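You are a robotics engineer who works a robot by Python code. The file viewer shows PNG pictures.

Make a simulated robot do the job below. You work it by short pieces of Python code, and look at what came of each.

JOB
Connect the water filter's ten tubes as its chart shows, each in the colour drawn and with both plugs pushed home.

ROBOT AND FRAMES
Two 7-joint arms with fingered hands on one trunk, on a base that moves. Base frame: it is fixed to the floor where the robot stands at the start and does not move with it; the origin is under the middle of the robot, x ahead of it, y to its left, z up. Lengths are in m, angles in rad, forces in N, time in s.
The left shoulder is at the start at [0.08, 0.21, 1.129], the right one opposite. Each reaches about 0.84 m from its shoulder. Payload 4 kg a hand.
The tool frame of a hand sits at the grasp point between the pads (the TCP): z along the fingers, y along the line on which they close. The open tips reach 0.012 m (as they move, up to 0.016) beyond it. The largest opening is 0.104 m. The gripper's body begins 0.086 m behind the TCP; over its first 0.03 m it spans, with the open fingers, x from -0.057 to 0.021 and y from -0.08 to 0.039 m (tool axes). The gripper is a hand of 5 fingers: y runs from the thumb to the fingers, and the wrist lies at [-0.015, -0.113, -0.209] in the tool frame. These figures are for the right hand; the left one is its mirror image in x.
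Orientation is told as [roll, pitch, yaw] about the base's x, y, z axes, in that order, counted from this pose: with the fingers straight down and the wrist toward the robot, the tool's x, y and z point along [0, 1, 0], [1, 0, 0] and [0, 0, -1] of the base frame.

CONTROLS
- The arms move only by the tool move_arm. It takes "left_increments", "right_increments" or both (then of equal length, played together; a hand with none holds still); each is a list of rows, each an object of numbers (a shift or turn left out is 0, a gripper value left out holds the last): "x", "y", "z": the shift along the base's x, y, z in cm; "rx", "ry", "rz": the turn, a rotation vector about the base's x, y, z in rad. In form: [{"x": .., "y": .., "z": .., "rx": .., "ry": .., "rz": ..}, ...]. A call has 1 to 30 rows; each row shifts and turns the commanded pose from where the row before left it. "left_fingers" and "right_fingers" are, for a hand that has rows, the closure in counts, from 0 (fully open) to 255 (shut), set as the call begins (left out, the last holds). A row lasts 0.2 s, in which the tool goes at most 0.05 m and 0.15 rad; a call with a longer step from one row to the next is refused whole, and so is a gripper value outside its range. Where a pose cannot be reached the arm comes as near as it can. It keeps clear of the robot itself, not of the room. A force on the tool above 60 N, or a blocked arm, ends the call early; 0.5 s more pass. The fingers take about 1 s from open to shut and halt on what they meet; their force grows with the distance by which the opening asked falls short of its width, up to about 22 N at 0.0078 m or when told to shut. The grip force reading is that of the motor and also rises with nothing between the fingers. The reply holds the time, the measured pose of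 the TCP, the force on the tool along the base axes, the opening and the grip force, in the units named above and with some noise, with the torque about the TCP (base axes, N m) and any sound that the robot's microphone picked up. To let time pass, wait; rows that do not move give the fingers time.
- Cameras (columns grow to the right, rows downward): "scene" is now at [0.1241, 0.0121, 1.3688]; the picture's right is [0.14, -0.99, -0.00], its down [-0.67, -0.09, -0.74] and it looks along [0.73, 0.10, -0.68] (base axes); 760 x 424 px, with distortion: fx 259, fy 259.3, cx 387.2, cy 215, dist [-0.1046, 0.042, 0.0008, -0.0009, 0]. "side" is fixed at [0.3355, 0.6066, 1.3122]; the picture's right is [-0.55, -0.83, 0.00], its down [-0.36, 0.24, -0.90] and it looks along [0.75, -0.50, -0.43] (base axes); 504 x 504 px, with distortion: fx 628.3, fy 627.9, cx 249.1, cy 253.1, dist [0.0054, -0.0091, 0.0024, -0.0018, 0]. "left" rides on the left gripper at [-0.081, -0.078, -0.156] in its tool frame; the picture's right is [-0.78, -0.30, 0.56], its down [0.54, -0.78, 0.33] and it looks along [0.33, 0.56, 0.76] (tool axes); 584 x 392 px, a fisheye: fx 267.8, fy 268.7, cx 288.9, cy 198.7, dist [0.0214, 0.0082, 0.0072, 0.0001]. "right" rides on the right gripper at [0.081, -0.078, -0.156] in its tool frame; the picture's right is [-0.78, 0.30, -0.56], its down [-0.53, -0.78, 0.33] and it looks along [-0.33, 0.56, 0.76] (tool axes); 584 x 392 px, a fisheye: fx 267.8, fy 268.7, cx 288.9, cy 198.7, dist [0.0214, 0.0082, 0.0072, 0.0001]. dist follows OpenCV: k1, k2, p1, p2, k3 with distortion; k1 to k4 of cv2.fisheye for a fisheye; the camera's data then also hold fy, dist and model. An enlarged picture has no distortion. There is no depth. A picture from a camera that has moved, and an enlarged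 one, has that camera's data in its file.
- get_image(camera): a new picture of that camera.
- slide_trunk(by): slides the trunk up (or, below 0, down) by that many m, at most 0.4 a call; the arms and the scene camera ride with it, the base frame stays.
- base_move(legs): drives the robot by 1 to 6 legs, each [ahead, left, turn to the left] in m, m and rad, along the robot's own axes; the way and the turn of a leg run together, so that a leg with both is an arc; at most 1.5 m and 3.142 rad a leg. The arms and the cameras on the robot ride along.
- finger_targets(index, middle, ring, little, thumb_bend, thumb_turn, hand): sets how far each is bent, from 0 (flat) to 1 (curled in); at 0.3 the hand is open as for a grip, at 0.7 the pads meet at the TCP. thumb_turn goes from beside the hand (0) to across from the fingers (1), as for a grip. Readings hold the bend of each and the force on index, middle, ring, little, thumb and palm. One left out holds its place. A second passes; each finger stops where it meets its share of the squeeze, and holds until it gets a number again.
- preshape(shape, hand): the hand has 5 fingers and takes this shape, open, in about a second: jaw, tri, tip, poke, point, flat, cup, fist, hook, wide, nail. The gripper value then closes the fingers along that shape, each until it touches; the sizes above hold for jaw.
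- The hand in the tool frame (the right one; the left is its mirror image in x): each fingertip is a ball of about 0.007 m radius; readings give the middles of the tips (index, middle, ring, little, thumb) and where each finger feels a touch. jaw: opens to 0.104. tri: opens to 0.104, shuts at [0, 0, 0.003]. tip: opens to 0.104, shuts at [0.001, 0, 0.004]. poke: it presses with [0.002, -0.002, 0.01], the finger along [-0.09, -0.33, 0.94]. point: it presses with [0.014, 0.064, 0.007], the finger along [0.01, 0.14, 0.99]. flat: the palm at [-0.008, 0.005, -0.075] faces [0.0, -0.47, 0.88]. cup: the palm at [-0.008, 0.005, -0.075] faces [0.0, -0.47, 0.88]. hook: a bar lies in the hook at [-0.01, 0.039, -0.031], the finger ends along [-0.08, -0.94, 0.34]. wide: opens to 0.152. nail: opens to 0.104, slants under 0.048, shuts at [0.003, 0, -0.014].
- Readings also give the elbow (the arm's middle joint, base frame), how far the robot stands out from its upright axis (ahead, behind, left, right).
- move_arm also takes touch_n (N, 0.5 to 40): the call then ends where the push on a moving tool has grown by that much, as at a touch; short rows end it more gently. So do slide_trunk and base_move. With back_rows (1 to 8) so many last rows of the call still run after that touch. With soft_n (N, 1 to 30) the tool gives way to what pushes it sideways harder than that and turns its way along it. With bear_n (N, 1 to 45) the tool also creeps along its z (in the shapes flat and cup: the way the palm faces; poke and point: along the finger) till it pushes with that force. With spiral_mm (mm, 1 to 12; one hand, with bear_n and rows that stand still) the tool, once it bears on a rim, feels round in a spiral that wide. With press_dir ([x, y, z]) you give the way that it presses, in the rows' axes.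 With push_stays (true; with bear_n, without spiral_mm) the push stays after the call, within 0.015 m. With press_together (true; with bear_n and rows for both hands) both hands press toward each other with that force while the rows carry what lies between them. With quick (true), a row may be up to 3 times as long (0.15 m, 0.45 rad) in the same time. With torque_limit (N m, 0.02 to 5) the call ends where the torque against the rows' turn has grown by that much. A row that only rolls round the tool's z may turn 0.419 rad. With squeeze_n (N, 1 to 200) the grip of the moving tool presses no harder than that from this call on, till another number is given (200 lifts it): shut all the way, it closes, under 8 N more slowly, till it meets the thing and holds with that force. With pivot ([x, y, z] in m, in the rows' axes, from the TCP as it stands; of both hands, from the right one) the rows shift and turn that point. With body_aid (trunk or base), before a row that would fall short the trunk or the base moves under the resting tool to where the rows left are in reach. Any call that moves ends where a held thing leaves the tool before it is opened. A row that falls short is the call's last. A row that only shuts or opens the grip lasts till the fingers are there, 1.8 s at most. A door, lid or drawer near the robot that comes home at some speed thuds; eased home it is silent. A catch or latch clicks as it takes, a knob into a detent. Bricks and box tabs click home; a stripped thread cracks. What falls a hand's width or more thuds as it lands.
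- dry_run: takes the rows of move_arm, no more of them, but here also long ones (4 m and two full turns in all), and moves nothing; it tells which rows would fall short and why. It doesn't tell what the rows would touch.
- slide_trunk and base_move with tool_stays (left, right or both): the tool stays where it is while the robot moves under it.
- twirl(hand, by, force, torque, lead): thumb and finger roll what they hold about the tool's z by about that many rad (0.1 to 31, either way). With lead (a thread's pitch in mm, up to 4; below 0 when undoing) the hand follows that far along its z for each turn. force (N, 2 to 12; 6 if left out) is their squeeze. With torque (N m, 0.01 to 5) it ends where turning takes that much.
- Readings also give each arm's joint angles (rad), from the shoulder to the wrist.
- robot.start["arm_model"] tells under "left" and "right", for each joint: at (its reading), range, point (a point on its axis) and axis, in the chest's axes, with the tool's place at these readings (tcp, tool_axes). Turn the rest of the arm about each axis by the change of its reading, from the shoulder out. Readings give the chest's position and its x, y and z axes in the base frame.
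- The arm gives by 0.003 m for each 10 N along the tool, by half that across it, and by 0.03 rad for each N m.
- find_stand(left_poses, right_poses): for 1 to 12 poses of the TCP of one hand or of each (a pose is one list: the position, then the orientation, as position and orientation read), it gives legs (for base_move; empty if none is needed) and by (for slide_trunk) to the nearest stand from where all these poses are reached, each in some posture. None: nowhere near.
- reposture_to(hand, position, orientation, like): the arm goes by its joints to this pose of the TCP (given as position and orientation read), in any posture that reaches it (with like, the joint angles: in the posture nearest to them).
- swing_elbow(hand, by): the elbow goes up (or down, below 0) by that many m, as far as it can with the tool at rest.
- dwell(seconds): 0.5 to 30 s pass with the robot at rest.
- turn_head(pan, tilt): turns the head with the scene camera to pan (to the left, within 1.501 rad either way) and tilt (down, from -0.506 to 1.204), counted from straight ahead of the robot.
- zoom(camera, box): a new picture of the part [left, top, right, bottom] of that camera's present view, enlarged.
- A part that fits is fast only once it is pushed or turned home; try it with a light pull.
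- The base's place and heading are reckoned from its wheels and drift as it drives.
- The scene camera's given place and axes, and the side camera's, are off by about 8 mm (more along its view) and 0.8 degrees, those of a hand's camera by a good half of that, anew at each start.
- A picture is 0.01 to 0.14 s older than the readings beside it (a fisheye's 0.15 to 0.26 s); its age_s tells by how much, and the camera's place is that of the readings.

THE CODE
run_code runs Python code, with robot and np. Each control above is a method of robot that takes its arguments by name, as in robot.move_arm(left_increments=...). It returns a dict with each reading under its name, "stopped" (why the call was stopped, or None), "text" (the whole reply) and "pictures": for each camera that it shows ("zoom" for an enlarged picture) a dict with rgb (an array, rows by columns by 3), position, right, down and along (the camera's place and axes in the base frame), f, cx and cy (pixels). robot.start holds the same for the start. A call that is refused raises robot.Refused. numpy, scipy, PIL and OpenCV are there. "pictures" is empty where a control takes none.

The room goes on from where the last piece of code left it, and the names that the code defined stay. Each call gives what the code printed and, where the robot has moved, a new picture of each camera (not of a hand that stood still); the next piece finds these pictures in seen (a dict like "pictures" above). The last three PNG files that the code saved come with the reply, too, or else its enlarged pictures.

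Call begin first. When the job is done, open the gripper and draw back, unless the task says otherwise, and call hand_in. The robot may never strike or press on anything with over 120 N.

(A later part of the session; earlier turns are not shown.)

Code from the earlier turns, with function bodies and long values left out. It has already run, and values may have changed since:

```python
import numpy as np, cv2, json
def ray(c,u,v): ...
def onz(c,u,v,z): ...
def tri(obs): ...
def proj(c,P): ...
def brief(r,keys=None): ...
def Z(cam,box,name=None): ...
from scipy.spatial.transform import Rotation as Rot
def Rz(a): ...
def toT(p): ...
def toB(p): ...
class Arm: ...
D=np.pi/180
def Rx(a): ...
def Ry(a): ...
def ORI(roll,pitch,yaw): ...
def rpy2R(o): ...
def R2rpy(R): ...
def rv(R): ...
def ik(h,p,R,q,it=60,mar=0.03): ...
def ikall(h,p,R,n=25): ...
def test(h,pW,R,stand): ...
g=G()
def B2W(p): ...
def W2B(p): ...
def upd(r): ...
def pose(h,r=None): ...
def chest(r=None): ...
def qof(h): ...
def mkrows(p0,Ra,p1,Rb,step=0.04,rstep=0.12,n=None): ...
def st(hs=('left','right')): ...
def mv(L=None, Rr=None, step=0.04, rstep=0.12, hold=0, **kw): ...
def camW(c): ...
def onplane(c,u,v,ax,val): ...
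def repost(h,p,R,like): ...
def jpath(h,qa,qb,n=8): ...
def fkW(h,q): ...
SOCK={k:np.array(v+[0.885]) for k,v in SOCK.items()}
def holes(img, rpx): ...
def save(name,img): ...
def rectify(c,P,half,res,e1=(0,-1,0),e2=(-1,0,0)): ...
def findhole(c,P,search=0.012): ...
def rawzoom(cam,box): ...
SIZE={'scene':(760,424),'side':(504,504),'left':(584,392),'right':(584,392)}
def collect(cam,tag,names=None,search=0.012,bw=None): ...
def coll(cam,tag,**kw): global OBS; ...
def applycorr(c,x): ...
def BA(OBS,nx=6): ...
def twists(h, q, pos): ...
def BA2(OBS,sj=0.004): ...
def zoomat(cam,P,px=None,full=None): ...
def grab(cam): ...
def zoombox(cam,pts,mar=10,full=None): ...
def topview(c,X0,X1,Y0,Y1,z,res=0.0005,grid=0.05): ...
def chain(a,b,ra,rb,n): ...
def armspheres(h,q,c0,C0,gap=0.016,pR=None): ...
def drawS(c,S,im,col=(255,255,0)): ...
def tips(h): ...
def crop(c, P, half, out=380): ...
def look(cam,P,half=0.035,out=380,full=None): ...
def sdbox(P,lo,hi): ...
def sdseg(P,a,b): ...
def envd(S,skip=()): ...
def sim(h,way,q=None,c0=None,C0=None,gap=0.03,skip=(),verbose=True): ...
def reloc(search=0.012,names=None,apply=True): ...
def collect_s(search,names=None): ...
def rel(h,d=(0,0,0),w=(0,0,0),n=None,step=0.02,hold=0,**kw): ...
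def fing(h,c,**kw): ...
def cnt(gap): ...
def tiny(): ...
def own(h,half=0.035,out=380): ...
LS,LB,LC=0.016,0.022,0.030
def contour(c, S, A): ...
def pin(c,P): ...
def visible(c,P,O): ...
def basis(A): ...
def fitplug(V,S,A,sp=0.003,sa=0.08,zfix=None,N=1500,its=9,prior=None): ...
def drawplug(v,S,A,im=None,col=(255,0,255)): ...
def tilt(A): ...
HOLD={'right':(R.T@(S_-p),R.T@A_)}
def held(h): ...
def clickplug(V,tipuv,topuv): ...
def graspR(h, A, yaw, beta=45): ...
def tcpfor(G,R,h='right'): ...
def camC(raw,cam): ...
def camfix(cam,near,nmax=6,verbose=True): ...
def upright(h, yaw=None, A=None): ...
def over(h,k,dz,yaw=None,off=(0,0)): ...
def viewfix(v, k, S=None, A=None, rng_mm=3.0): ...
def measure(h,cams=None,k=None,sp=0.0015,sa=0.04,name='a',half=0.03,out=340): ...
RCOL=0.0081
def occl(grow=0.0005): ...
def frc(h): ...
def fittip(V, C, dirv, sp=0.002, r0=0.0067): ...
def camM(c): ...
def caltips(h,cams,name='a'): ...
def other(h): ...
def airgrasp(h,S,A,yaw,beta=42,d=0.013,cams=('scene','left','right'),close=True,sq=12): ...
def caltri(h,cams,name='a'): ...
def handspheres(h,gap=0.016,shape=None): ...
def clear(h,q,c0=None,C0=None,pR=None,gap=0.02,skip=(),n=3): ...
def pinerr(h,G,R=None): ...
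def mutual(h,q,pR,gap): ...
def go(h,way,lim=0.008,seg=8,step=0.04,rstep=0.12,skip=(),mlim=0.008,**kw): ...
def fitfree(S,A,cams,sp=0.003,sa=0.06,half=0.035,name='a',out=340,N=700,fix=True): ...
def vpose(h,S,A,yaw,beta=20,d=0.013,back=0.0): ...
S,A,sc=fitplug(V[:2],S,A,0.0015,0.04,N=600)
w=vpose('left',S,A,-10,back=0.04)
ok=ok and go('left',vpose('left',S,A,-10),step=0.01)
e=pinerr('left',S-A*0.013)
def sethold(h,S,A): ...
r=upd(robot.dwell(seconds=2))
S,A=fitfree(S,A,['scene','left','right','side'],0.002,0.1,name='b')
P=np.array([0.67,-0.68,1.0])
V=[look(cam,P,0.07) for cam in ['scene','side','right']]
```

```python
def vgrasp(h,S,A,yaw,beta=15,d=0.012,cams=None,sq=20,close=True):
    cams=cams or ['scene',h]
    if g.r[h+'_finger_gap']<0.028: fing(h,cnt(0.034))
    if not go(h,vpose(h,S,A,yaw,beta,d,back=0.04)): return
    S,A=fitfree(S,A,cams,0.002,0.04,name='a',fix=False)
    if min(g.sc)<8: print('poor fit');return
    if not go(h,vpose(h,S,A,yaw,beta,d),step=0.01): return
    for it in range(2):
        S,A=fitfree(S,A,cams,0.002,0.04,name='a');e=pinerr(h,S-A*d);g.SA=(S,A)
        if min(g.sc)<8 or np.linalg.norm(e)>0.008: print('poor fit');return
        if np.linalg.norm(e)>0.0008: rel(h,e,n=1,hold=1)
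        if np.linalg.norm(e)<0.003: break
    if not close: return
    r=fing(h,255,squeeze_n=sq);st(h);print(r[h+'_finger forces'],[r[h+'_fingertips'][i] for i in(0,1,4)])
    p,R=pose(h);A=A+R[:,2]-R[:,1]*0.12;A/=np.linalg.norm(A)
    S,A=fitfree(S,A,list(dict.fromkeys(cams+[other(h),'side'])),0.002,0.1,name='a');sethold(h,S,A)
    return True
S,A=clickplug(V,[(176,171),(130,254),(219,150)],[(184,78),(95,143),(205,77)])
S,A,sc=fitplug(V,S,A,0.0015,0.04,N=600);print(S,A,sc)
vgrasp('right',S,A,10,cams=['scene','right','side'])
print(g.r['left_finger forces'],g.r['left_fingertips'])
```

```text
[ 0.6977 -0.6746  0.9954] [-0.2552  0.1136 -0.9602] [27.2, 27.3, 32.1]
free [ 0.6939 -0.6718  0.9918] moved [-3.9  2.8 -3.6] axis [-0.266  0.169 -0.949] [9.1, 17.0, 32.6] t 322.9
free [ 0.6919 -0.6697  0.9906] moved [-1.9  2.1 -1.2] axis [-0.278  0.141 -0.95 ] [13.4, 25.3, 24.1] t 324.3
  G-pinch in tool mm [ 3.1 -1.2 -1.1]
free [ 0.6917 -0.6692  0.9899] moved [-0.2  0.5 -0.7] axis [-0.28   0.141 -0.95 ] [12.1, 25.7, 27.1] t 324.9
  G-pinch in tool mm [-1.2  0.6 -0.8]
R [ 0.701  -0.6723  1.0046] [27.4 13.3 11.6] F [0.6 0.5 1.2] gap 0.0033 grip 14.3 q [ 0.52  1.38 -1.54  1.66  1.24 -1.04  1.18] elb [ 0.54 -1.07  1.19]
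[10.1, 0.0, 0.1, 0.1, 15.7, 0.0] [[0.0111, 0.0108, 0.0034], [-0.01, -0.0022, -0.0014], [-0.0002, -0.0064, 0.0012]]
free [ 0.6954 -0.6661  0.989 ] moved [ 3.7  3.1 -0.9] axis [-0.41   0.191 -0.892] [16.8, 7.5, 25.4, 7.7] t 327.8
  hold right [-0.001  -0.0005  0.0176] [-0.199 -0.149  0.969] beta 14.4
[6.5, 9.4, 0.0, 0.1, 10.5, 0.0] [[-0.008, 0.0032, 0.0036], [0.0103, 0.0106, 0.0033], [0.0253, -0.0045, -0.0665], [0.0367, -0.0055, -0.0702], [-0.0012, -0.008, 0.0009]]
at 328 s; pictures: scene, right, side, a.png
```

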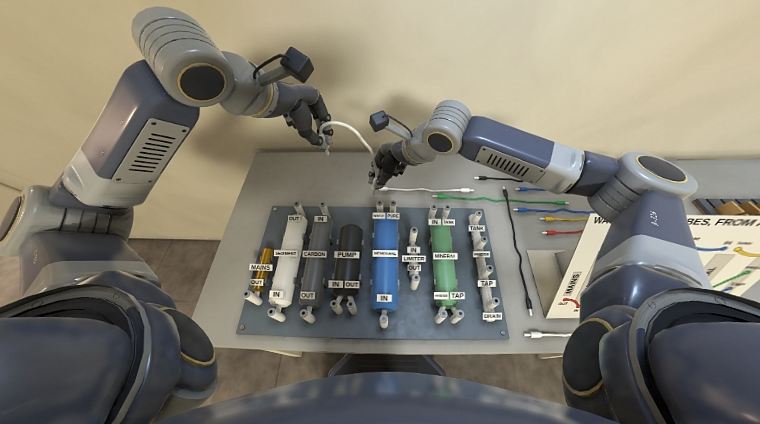

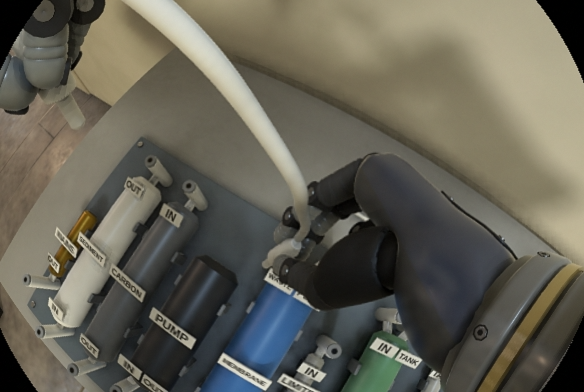

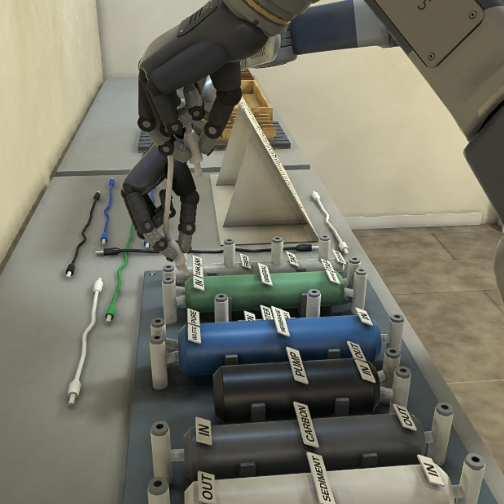

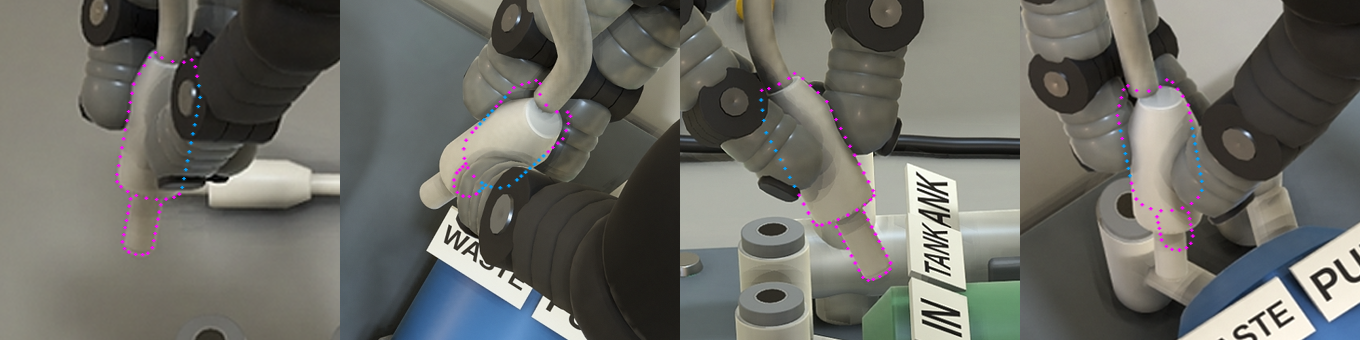

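```python
print(g.r['right_finger forces'],g.r['right_fingertips'])
fing('right',cnt(0.034))
r=upd(robot.dwell(seconds=1))
S,A=g.SA
S,A=fitfree(S,A,['scene','right','side'],0.003,0.08,name='a');e=pinerr('right',S-A*0.012)
print(g.r['left_finger forces'],g.r['left_fingertips'])
S1,A1=held('left');S1,A1=fitfree(S1,A1,['scene','left','side'],0.002,0.06,name='b');sethold('left',S1,A1)
```

```text
[10.1, 0.0, 0.1, 0.1, 15.7, 0.0] [[0.0111, 0.0108, 0.0034], [-0.01, -0.0022, -0.0014], [-0.0253, -0.0077, -0.0611], [-0.0357, -0.0076, -0.0666], [-0.0002, -0.0064, 0.0012]]
free [ 0.695  -0.6734  0.9877] moved [ 3.3 -4.2 -2.2] axis [-0.321  0.103 -0.941] [10.4, 6.8, 5.8] t 330.4
  G-pinch in tool mm [-5.3  2.9 -0. ]
[6.6, 9.5, 0.0, 0.0, 10.5, 0.0] [[-0.008, 0.0032, 0.0036], [0.0103, 0.0106, 0.0033], [0.0253, -0.0045, -0.0665], [0.0367, -0.0055, -0.0702], [-0.0012, -0.008, 0.0009]]
free [ 0.6774 -0.5805  1.1373] moved [0.4 0.7 0.9] axis [-0.181 -0.146 -0.973] [18.3, 8.0, 23.7] t 330.4
  hold left [ 0.0028 -0.0011  0.0127] [ 0.083 -0.151  0.985] beta 9.9
at 330 s; pictures: scene, right, side, a.png, b.png
```

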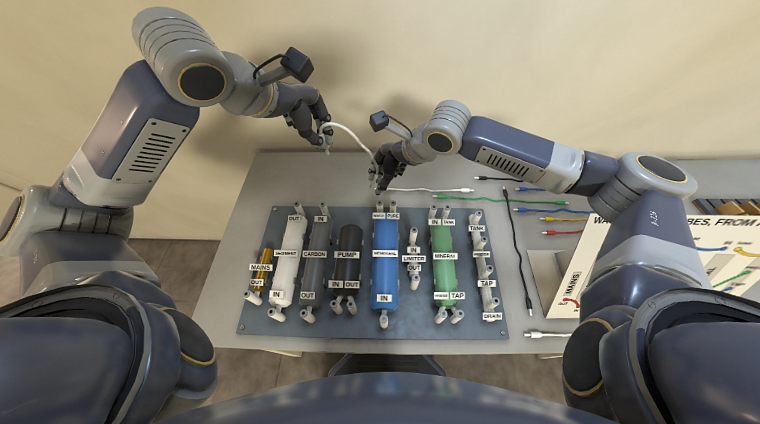

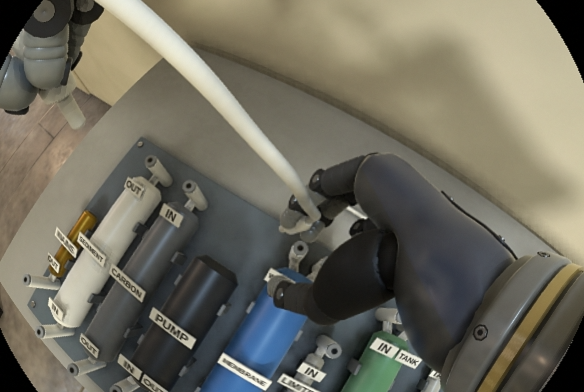

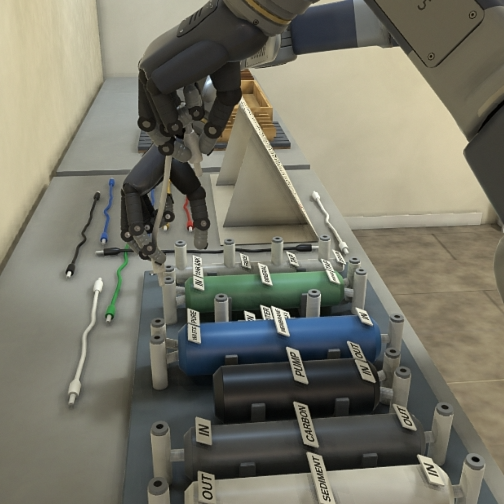

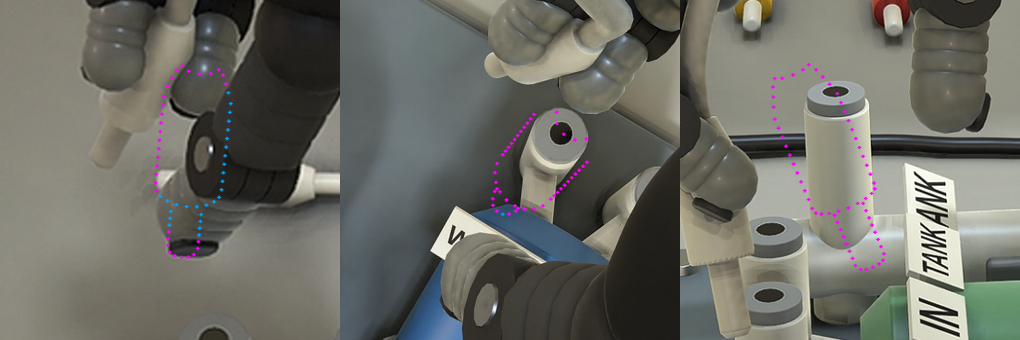

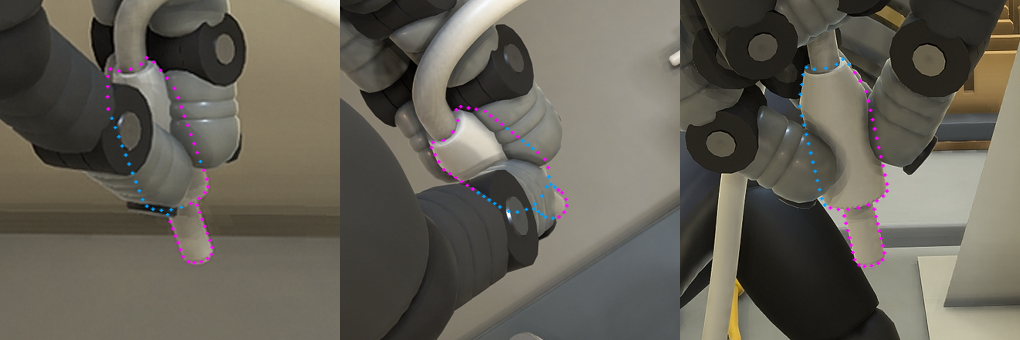

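```python
r=upd(robot.finger_targets(index=0.15,hand='right'));print(r['right_finger forces'],r['right_fingertips'])
v1=own('right',0.05,380)
rel('right',[0.0,-0.05,0.0],n=4,touch_n=3)
r=upd(robot.preshape(shape='tri',hand='right'))
fing('right',cnt(0.034));r=upd(robot.dwell(seconds=1));st()
P=np.array([0.69,-0.67,1.0])
V=[look(cam,P,0.05) for cam in ['scene','side','right']]
save('a',np.hstack([v['rgb'] for v in V]+[v1['rgb']]))
```

```text
[0.1, 0.1, 0.1, 0.1, 0.0, 0.0] [[0.0085, 0.0705, -0.0029], [-0.0077, 0.0257, 0.0041], [-0.0249, -0.0076, -0.0559], [-0.036, -0.0087, -0.0627], [0.0001, -0.0256, 0.0036]]
L [ 0.6786 -0.5803  1.1504] [-15.    0.2  -9.9] F [ 0.4  0.2 -0.6] gap 0.005 grip 14.6 q [ 0.83  1.39 -0.99  1.96  1.26 -1.57  0.89] elb [ 0.48 -0.26  1.18]
R [ 0.6985 -0.7233  1.0047] [27.4 13.3 11.6] F [0.8 0.5 0. ] gap 0.0332 grip 0.2 q [ 0.68  1.36 -1.54  1.71  1.29 -1.04  1.06] elb [ 0.52 -1.11  1.18]
at 339 s; pictures: scene, right, side, a.png
```

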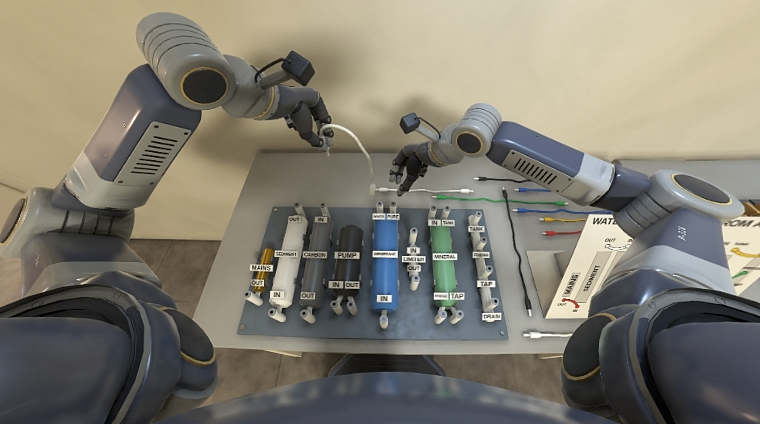

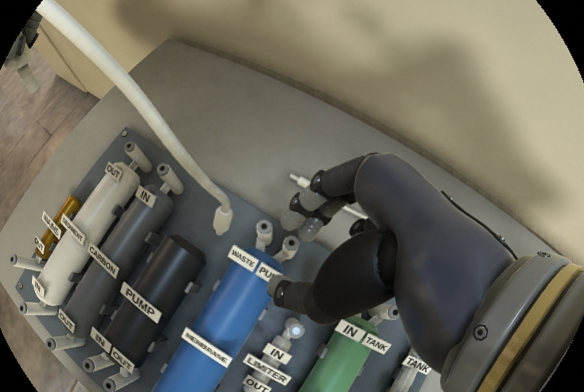

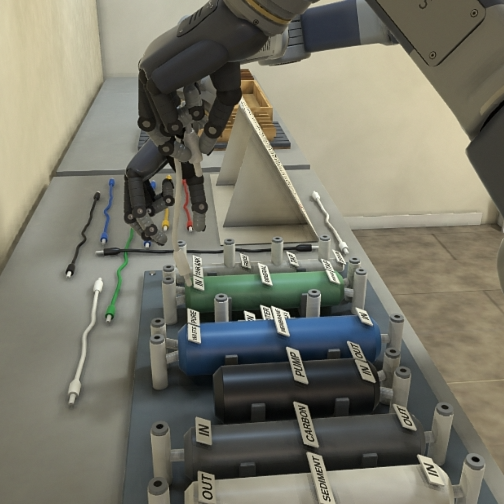

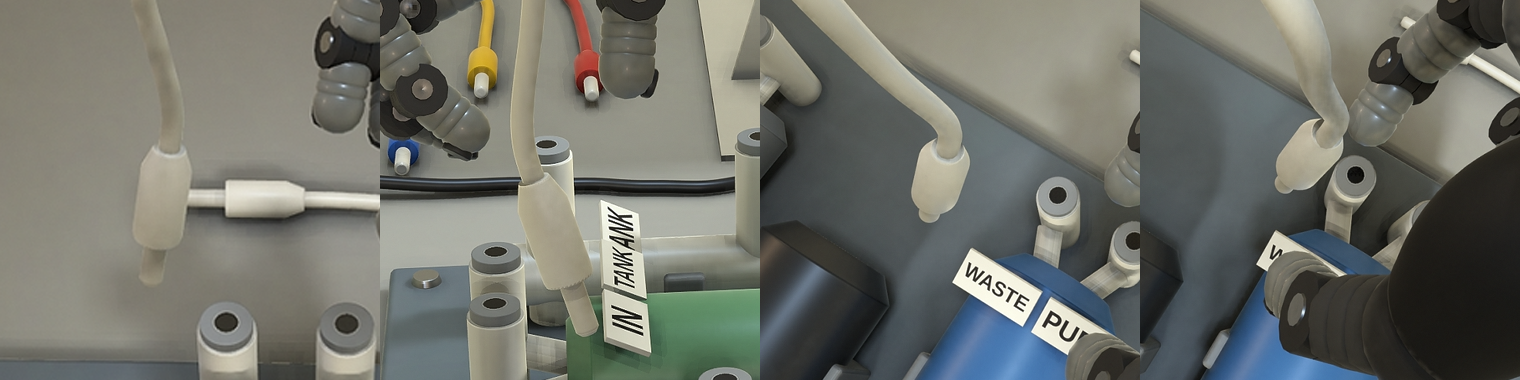

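```python
S,A=clickplug(V,[(151,281),(209,328),(169,217)],[(171,149),(155,178),(188,146)])
S,A,sc=fitplug(V,S,A,0.0015,0.04,N=600);print(S,A,sc)
vgrasp('right',S,A,10,beta=18,cams=['scene','right','side'],close=False)
S,A=fitfree(*g.SA,['scene','right','side'],0.001,0.03,name='b');e=pinerr('right',S-A*0.012)
def frep(h): r=g.r;print('  gap',r[h+'_finger_gap'],'grip',r[h+'_grip_force'],[r[h+'_finger forces'][i] for i in(0,1,4)],[r[h+'_fingertips'][i] for i in(0,1,4)],r[h+'_bend'])
r=fing('right',cnt(0.007),squeeze_n=200);frep('right')
p,R=pose('right')
S,A=fitfree(S,A,['scene','right','side','left'],0.002,0.1,name='a');sethold('right',S,A)
```

```text
[ 0.6913 -0.6601  0.9792] [-0.2806  0.1524 -0.9477] [21.9, 29.3, 19.7]
free [ 0.6913 -0.6601  0.9786] moved [ 0.   0.  -0.6] axis [-0.282  0.142 -0.949] [23.3, 16.6, 31.2] t 340.2
free [ 0.6912 -0.6593  0.9788] moved [-0.2  0.8  0.2] axis [-0.284  0.149 -0.947] [16.1, 28.5, 32.1] t 341.5
  G-pinch in tool mm [1.1 1.6 0.5]
free [ 0.6911 -0.6592  0.9787] moved [-0.   0.1 -0.1] axis [-0.284  0.153 -0.946] [13.0, 28.7, 32.1] t 342.0
  G-pinch in tool mm [1.  1.1 0.3]
  gap 0.009 grip 7.6 [7.6, 6.0, 7.0] [[0.0092, 0.0112, 0.0038], [-0.0098, 0.0085, 0.002], [0.0013, -0.0074, 0.001]] [0.67, 0.7, 0.99, 1.0, 0.67, 1.0]
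free [ 0.6933 -0.6564  0.9788] moved [2.1 2.7 0.2] axis [-0.43   0.299 -0.852] [16.0, 18.4, 25.9, 18.1] t 343.3
  hold right [ 0.0008 -0.0006  0.0169] [-0.119 -0.13   0.984] beta 10.2
at 343 s; pictures: scene, right, side, b.png, a.png
```

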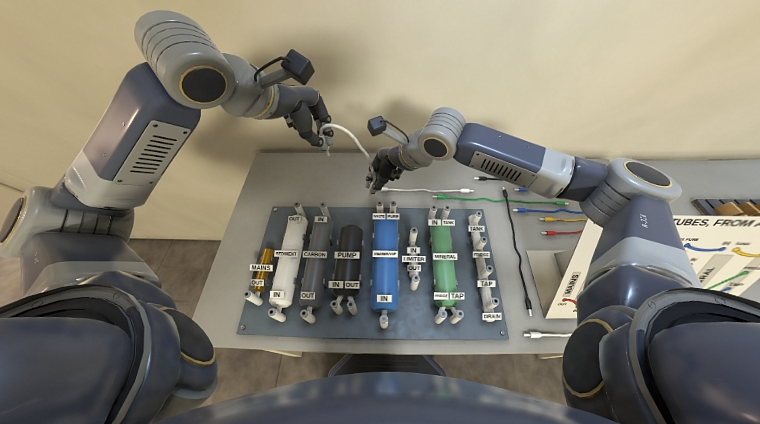

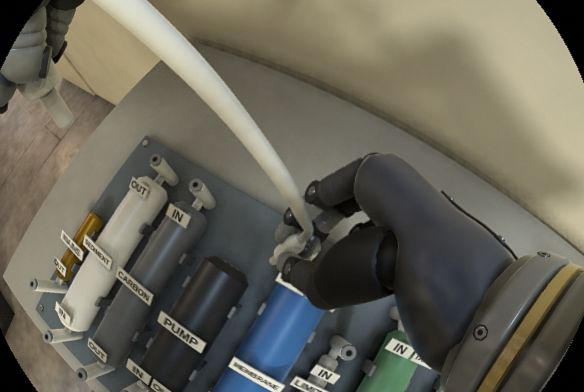

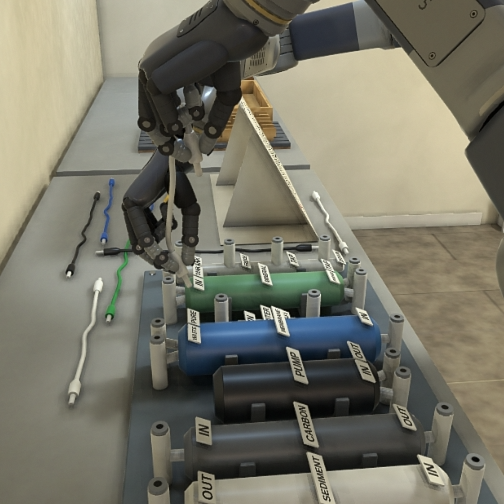

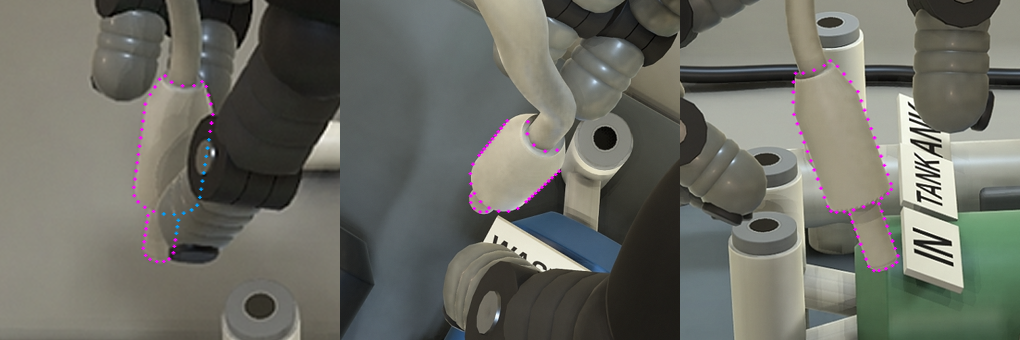

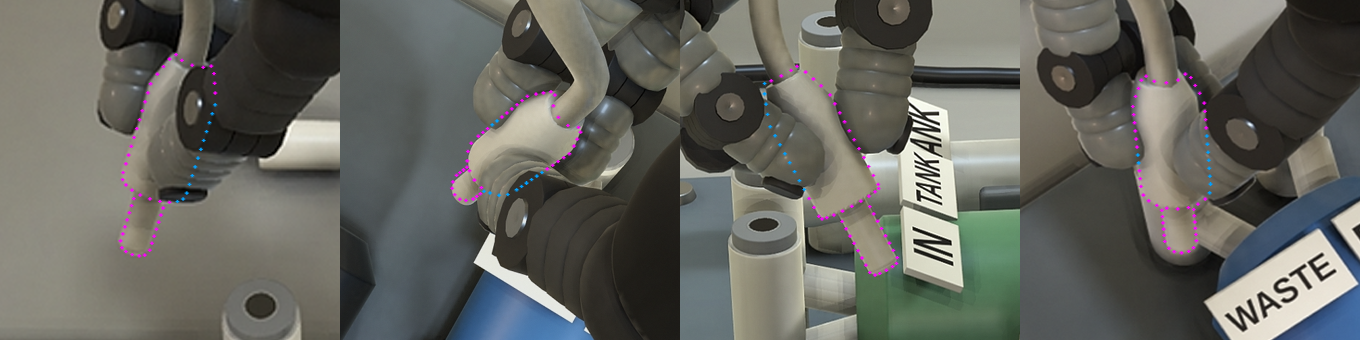

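```python
def upright(h,yaw=None):
    p,R=pose(h);a=HOLD[h][1]
    if yaw is not None: R=ORI(0,0,yaw)
    A=R@a;d=np.array([0,0,-1.]);w=np.cross(A,d);s=np.linalg.norm(w)
    return R if s<1e-6 else Rot.from_rotvec(w/s*np.arctan2(s,d@A)).as_matrix()@R
def go2(wl,wr,lim=0.008,mlim=0.008,seg=8,step=0.025,rstep=0.08,**kw):
    W={'left':wl,'right':wr};P={h:pose(h) for h in W}
    n=max(len(mkrows(*P[h],*W[h],step,rstep)) for h in W);rows={h:mkrows(*P[h],*W[h],n=n) for h in W}
    for i in range(0,n,seg):
        c0,C0=chest();q={h:qof(h) for h in W}
        for j in range(i,min(n,i+seg)):
            s=(j+1)/n;Sp={}
            for h in W:
                pp=P[h][0]+(np.array(W[h][0])-P[h][0])*s;RR=Rot.from_rotvec(rv(W[h][1]@P[h][1].T)*s).as_matrix()@P[h][1];gap=g.r[h+'_finger_gap']
                q[h],ok=ik(h,C0.T@(pp-c0),C0.T@RR,q[h],mar=0.0)
                cl=[c for c in clear(h,q[h],c0,C0,(pp,RR),gap,(),6) if c[0]<(lim if c[1]!='arm' else max(lim,0.012))]
                if cl: print('REFUSE',h,pp.round(3),cl);return False
                if not ok: print('ik warn',h,pp.round(3))
                Sp[h]=np.vstack(armspheres(h,q[h],c0,C0,gap,(pp,RR)))
            A,B=Sp['left'],Sp['right'];m=(np.linalg.norm(A[:,None,:3]-B[None,:,:3],axis=2)-A[:,None,3]-B[None,:,3]).min()
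            if m<mlim: print('REFUSE mutual',round(s,2),round(m,3));return False
        r=upd(robot.move_arm(left_increments=rows['left'][i:i+seg],right_increments=rows['right'][i:i+seg],**kw))
        if r['stopped']: print('STOP',r['stopped']);return False
    for h in W:
        e=np.linalg.norm(pose(h)[0]-W[h][0])
        if e>0.006: print('SHORT',h,round(e,3),r['text'][:300]);return False
    return True
def measure(h,cams=None,k=None,sp=0.0015,sa=0.04,name='a',half=0.03,out=340,vf=True):
    S,A=held(h);cams=cams or ['scene',h,other(h),'side'];V=[];used=[];O=occl()
    c0,C0=chest();OA=np.vstack([armspheres(x,qof(x),c0,C0)[1]*[1,1,1,0.8] for x in('left','right')]+[O])
    for cam in cams:
        full=grab(cam);u,v=proj(full,S)[0];W,H=SIZE[cam]
        if not(15<u<W-15 and 15<v<H-15) or (S-full['position'])@full['along']<0.05: continue
        vis=visible(full,contour(full,S[None],A[None])[0][0],OA if cam in('scene','side') else O)
        if vis.mean()<0.25: continue
        if cam!='side': full=camfix(cam,SOCK[k] if k else S,nmax=4,verbose=False)
        v=look(cam,S+A*0.004,half,out,full=full)
        if vf and k and np.linalg.norm(S-SOCK[k])<0.04:
            v,of=viewfix(v,k,S,A,rng_mm=2.5);print(' vf',cam,of,end=';')
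        V.append(v);used.append(cam)
    S1,A1,sc=fitplug(V,S,A,sp,sa,N=700,its=8);p,R=pose(h);HOLD[h]=(R.T@(S1-p),R.T@A1);tip=S1+A1*LS;g.sc=sc
    print('\n',h,'moved',((S1-S)*1000).round(1),'tilt',tilt(A1),'inhand',(HOLD[h][0]*1000).round(1),HOLD[h][1].round(2),dict(zip(used,sc)),('tip-hole mm',((tip-SOCK[k])*1000).round(1)) if k else tip,'t',g.r['time_s'])
    ims=[]
    for v in V:
        im=drawplug(v,S1,A1)
        if k:
            for rr in (0.0036,RCOL):
                for u,w in pin(v,SOCK[k]+rr*np.array([[np.cos(a),np.sin(a),0] for a in np.arange(0,6.28,0.52)]))[0]: cv2.circle(im,(int(u*16),int(w*16)),14,(0,255,0),-1,cv2.LINE_AA,4)
        ims.append(im)
    if name: save(name,np.hstack(ims))
    g.V=V;g.ims=ims
    return S1,A1
wl=over('left','sedO',0.05,-25,(0,0.07));wr=over('right','carI',0.04,25)
print(R2rpy(wl[1])/D,R2rpy(wr[1])/D);sim('left',wl);sim('right',wr)
ok=go2(wl,wr);st();frep('left');frep('right')
if ok:
    go('right',over('right','carI',0.008),step=0.01,lim=0.003)
    S,A=measure('right',k='carI',sp=0.002,sa=0.06)
```

```text
[ -4.8365  -8.6582 -24.6337] [ 6.8883 -7.4751 24.5495]
l [ 0.723 -0.371  0.963] ok [ 1.38  0.91 -1.25  1.61  1.28 -1.14 -0.42] elb [ 0.32 -0.26  1.06] [('tips-cart', 0.076), ('tips-sock', 0.085), ('hand-cart', 0.089)]
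r [ 0.723 -0.518  0.957] ok [-0.08  1.38 -1.7   1.34  0.7  -0.97  1.33] elb [ 0.59 -0.91  1.19] [('arm-chart', 0.046), ('tips-sock', 0.061), ('tips-cart', 0.07)]
L [ 0.7233 -0.3693  0.9622] [ -4.9  -8.8 -24.5] F [ 0.5  0.  -0.2] gap 0.0051 grip 14.3 q [ 1.38  0.91 -1.24  1.62  1.28 -1.15 -0.42] elb [ 0.32 -0.26  1.06]
R [ 0.7227 -0.5157  0.9556] [ 6.6 -7.5 24.5] F [-0.5 -0.1  0.6] gap 0.0043 grip 0.5 q [-0.08  1.38 -1.7   1.34  0.69 -0.98  1.33] elb [ 0.59 -0.91  1.19]
  gap 0.0051 grip 14.3 [5.1, 9.6, 10.0] [[-0.0071, 0.0007, 0.0015], [0.0103, 0.0106, 0.0033], [-0.0012, -0.008, 0.0009]] [0.72, 0.68, 1.0, 1.0, 0.67, 1.0]
  gap 0.0043 grip 0.5 [0.7, 0.9, 0.9] [[0.0096, 0.0087, 0.004], [-0.0074, 0.0095, 0.004], [0.0005, -0.0123, 0.0027]] [0.67, 0.67, 0.96, 0.97, 0.68, 1.0]
 vf scene [-0.   0.3]; vf right [0.1 0.3]; vf left [0. 0.];
 right moved [-0.5  1.4  1.6] tilt [ 0.8 12.9] inhand [ 2.5 -0.3 15.5] [ 0.07 -0.03  1.  ] {'scene': 4.5, 'right': 19.3, 'left': 17.9} ('tip-hole mm', array([0.3, 3. , 8.8])) t 349.2
at 349 s; pictures: scene, right, left, side, a.png
```

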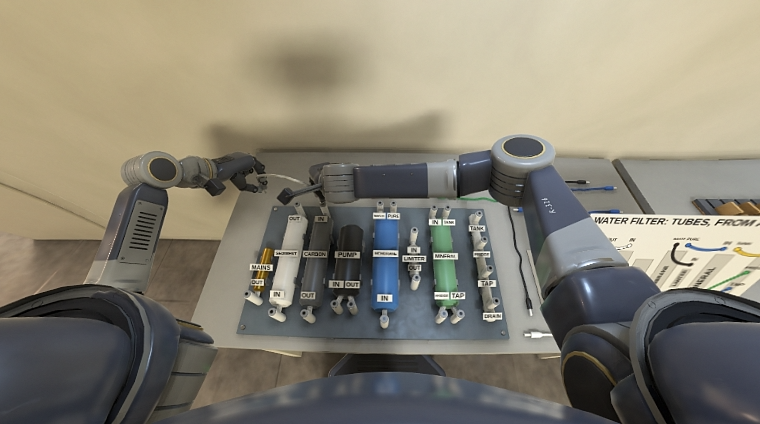

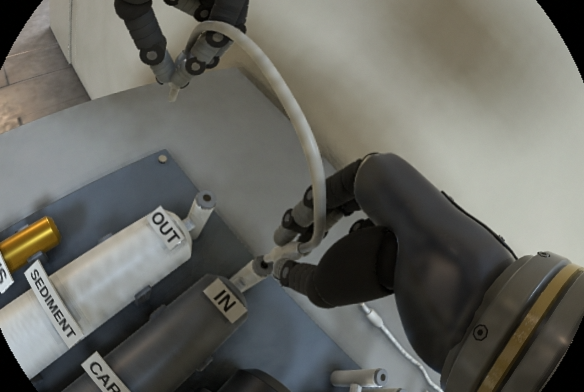

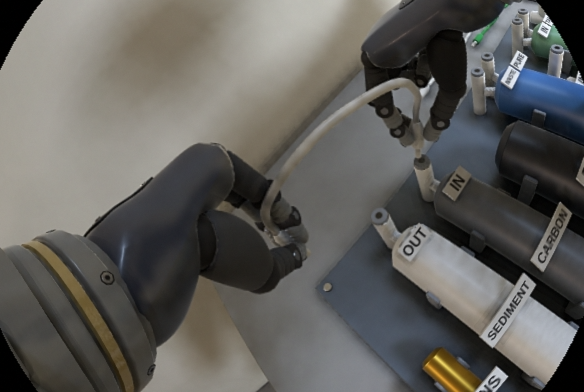

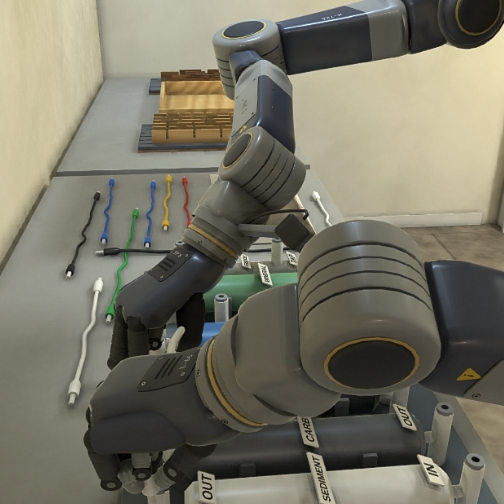

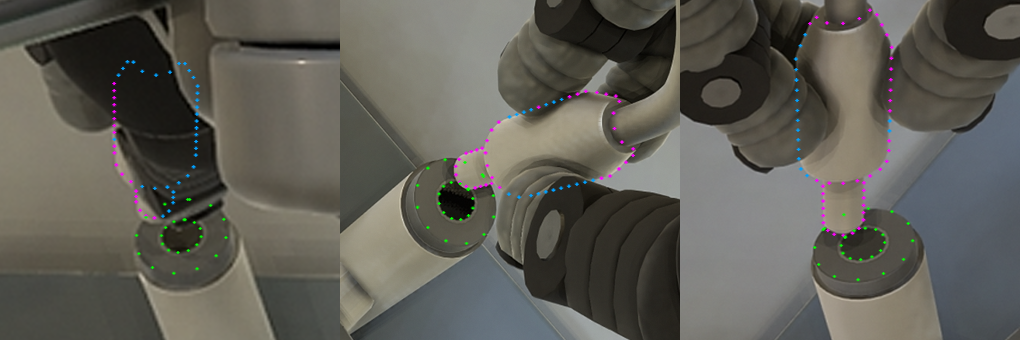

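```python
r=fing('right',cnt(0.002));frep('right')
def align(h,k,dz,S,A,rot=True):
    p,R=pose(h);tip=S+A*LS;d=np.array([0,0,-1.]);w=np.cross(A,d);s=np.linalg.norm(w)
    w=w/s*np.arctan2(s,A@d) if (rot and s>0.012) else np.zeros(3)
    Rw=Rot.from_rotvec(w).as_matrix()
    p1=SOCK[k]+[0,0,dz]-Rw@(tip-p)
    return rel(h,p1-p,w,hold=1)
S,A=measure('right',['right','left','scene'],'carI',sp=0.001,sa=0.04,name=None)
align('right','carI',0.004,S,A)
S,A=measure('right',['right','left','scene'],'carI',sp=0.0015,sa=0.04);frep('right');frep('left')
```

```text
gap 0.0057 grip 6.6 [3.1, 3.3, 6.0] [[0.0096, 0.0087, 0.004], [-0.0087, 0.009, 0.0035], [0.0001, -0.0095, 0.0033]] [0.68, 0.69, 0.98, 0.99, 0.67, 1.0]
 vf right [0.1 0.3]; vf left [-0.1  0.2]; vf scene [0.  0.2];
 right moved [-0.5 -0.4 -0.9] tilt [-0.8  9.6] inhand [ 2.2 -1.  16.3] [ 0.03 -0.07  1.  ] {'right': 22.6, 'left': 18.5, 'scene': 7.2} ('tip-hole mm', array([-0.6,  1.5,  7.9])) t 349.9
 vf right [-0.2  0.6]; vf left [-0.   0.3];
 right moved [ 0.4 -0.2 -0.7] tilt [-0.1  1. ] inhand [ 1.8 -0.8 17. ] [ 0.05 -0.07  1.  ] {'right': 20.7, 'left': 18.6} ('tip-hole mm', array([ 0.9, -0.1,  3.2])) t 351.1
  gap 0.0049 grip 6.0 [2.9, 3.5, 6.0] [[0.0096, 0.0087, 0.004], [-0.0087, 0.009, 0.0035], [0.0012, -0.0099, 0.0025]] [0.68, 0.69, 1.0, 1.0, 0.68, 1.0]
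  gap 0.0051 grip 14.5 [5.1, 9.7, 9.9] [[-0.0071, 0.0007, 0.0015], [0.0103, 0.0106, 0.0033], [-0.0012, -0.008, 0.0009]] [0.72, 0.68, 1.0, 1.0, 0.67, 1.0]
at 351 s; pictures: scene, right, side, a.png
```

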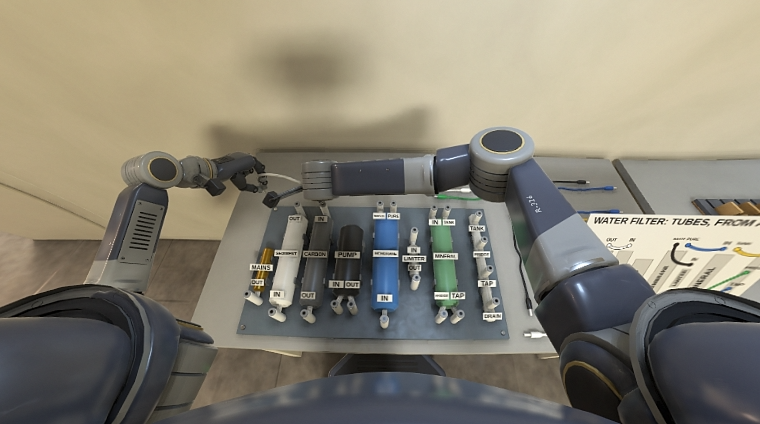

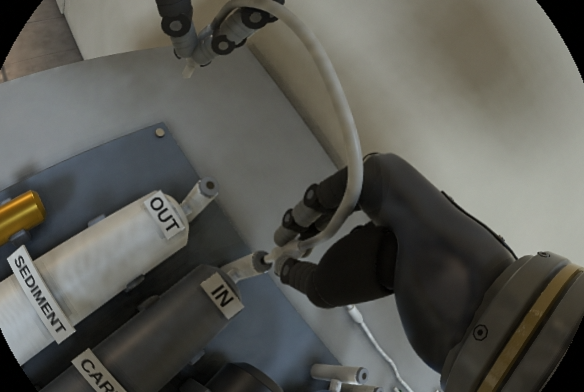

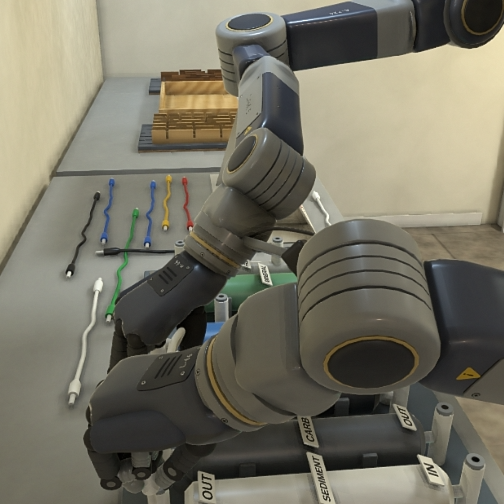

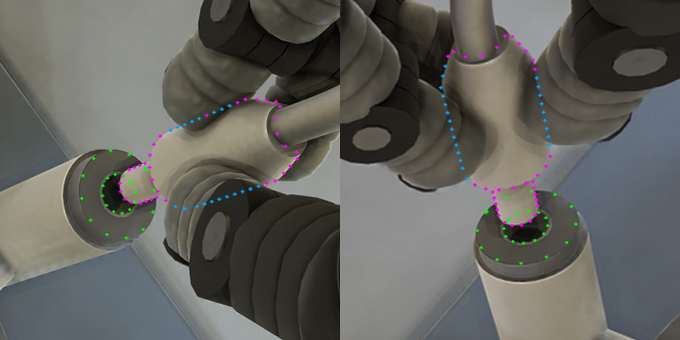

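```python
e=S+A*LS-SOCK['carI']
rel('right',[-e[0],-e[1],0],n=1)
r=rel('right',[0,0,-e[2]-0.0035],n=4,hold=3,touch_n=3);print(pose('right')[0],frc('right'));frep('right')
def extra(r): return [l for l in r['text'].split('\n') if not any(l.startswith(x) for x in ('left','right','time_s','trunk','robot x','stands','chest','head','at '))]
if not r['stopped']:
    r=fing('right',255,squeeze_n=200);frep('right')
    for i in range(9):
        r=rel('right',[0,0,-0.002],n=1,hold=3);F=frc('right');print(pose('right')[0],F.round(1),extra(r));frep('right')
        if F[2]>20 or r['stopped']: break
S,A=measure('right',['right','left'],'carI',sp=0.0015,sa=0.04,vf=False)
```

```text
[ 0.7224 -0.5153  0.9143] [ 0.1237 -0.3851 -0.15  ]
  gap 0.0046 grip 5.4 [2.4, 3.6, 4.7] [[0.0096, 0.0087, 0.004], [-0.0087, 0.009, 0.0035], [0.0002, -0.0098, 0.0029]] [0.68, 0.69, 1.0, 1.0, 0.68, 1.0]
  gap 0.0046 grip 15.5 [6.4, 6.8, 13.5] [[0.0096, 0.0087, 0.004], [-0.0098, 0.0097, 0.0033], [0.0005, -0.0077, 0.0017]] [0.68, 0.69, 1.0, 1.0, 0.68, 1.0]
[ 0.7219 -0.5148  0.9126] [ 0.4 -0.3  1.5] []
  gap 0.0046 grip 15.5 [6.9, 8.4, 13.8] [[0.0096, 0.0087, 0.004], [-0.009, 0.0088, 0.0039], [0.0005, -0.0077, 0.0017]] [0.68, 0.69, 1.0, 1.0, 0.68, 1.0]
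[ 0.7215 -0.5145  0.91  ] [-0.7  0.4  2.2] []
  gap 0.0018 grip 22.1 [23.9, 22.0, 18.3] [[0.0109, 0.0108, 0.0048], [-0.0108, 0.0011, 0.0], [-0.0002, -0.0021, -0.0003]] [0.65, 0.72, 1.0, 1.0, 0.7, 1.0]
[ 0.7222 -0.5172  0.9083] [-3.  -2.1  4. ] []
  gap 0.0 grip 7.2 [1.0, 0.0, 0.0] [[0.0081, 0.0004, 0.0018], [-0.0089, 0.0022, 0.0015], [0.0, 0.0006, -0.0002]] [0.72, 0.72, 0.98, 0.99, 0.73, 1.0]
STOP stopped in row 3 (right hand): the held thing left the tool; the commanded pose is now the measured one
[ 0.7235 -0.5169  0.9084] [-2.  -1.3  6.2] ['stopped in row 3 (right hand): the held thing left the tool; the commanded pose is now the measured one']
  gap 0.0 grip 8.5 [0.1, 1.4, 0.1] [[0.0081, 0.001, 0.002], [-0.0089, 0.0022, 0.0015], [0.0, 0.0006, -0.0002]] [0.72, 0.72, 0.98, 0.99, 0.74, 1.0]

 right moved [0.9 0.3 2.4] tilt [-0.2  0.5] inhand [ 1.7  0.4 14.7] [ 0.04 -0.07  1.  ] {'right': 6.4, 'left': 5.7} ('tip-hole mm', array([ 0.7, -0.6, -6.6])) t 359.3
at 361 s; pictures: scene, right, side, a.png
```

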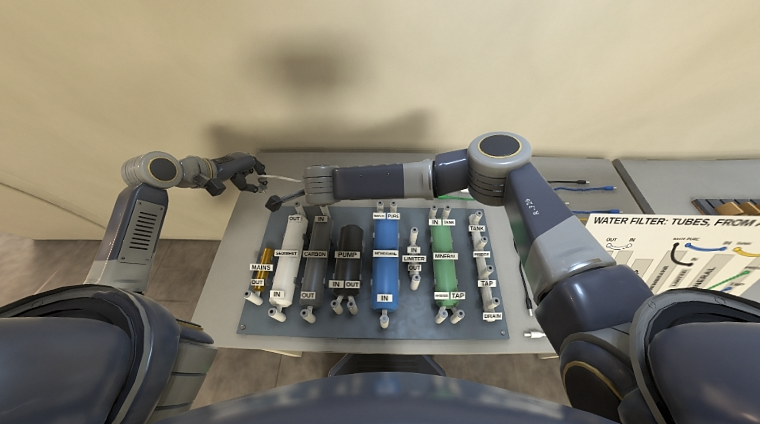

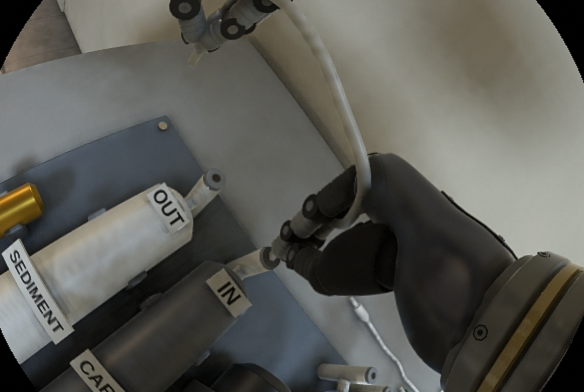

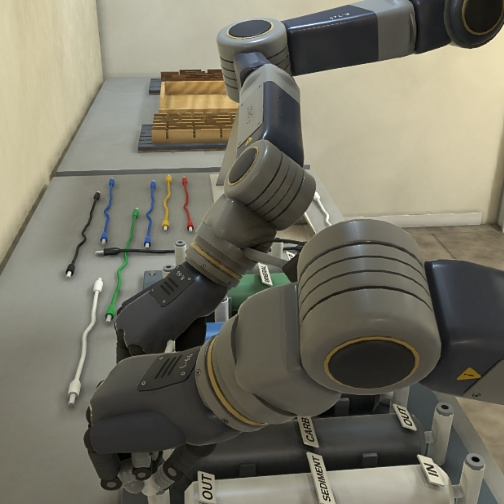

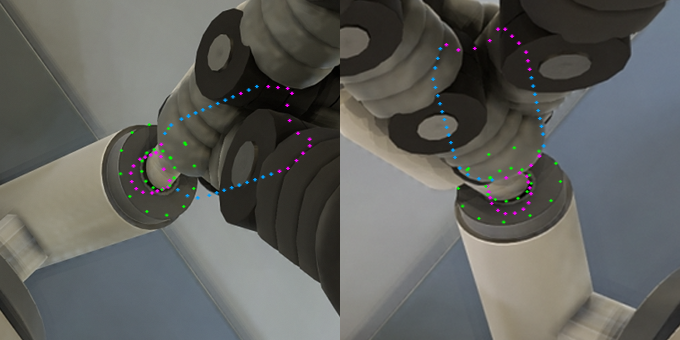

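```python
V0=[look(c,SOCK['carI']+[0,0,0.02],0.045,340) for c in ['left']]
r=rel('right',[0.004,0,0.025],n=5,touch_n=4);st();frep('right');frep('left')
V=[look(c,SOCK['carI']+[0,0,0.04],0.05,340) for c in ['left','right','scene']]
save('a',np.hstack([v['rgb'] for v in V0+V]))
```

```text
L [ 0.7222 -0.3698  0.9646] [ -4.9  -8.7 -24.5] F [-1.   0.3  0.4] gap 0.005 grip 14.3 q [ 1.38  0.91 -1.24  1.62  1.28 -1.15 -0.41] elb [ 0.32 -0.26  1.06]
R [ 0.7273 -0.5169  0.9333] [-1.9 -4.2 25.4] F [-0.   0.3 -0.1] gap 0.0 grip 15.6 q [-0.19  1.38 -1.71  1.21  0.74 -1.07  1.23] elb [ 0.59 -0.88  1.19]
  gap 0.0 grip 15.6 [0.2, 0.0, 0.0] [[0.0088, -0.0003, 0.0029], [-0.008, 0.0005, 0.0028], [0.0006, 0.0018, 0.0017]] [0.71, 0.72, 1.0, 1.0, 0.7, 1.0]
  gap 0.005 grip 14.3 [6.7, 11.3, 10.0] [[-0.0071, 0.0007, 0.0015], [0.0103, 0.0106, 0.0033], [-0.0006, -0.0076, 0.0003]] [0.72, 0.67, 1.0, 1.0, 0.67, 1.0]
at 366 s; pictures: scene, right, side, a.png
```

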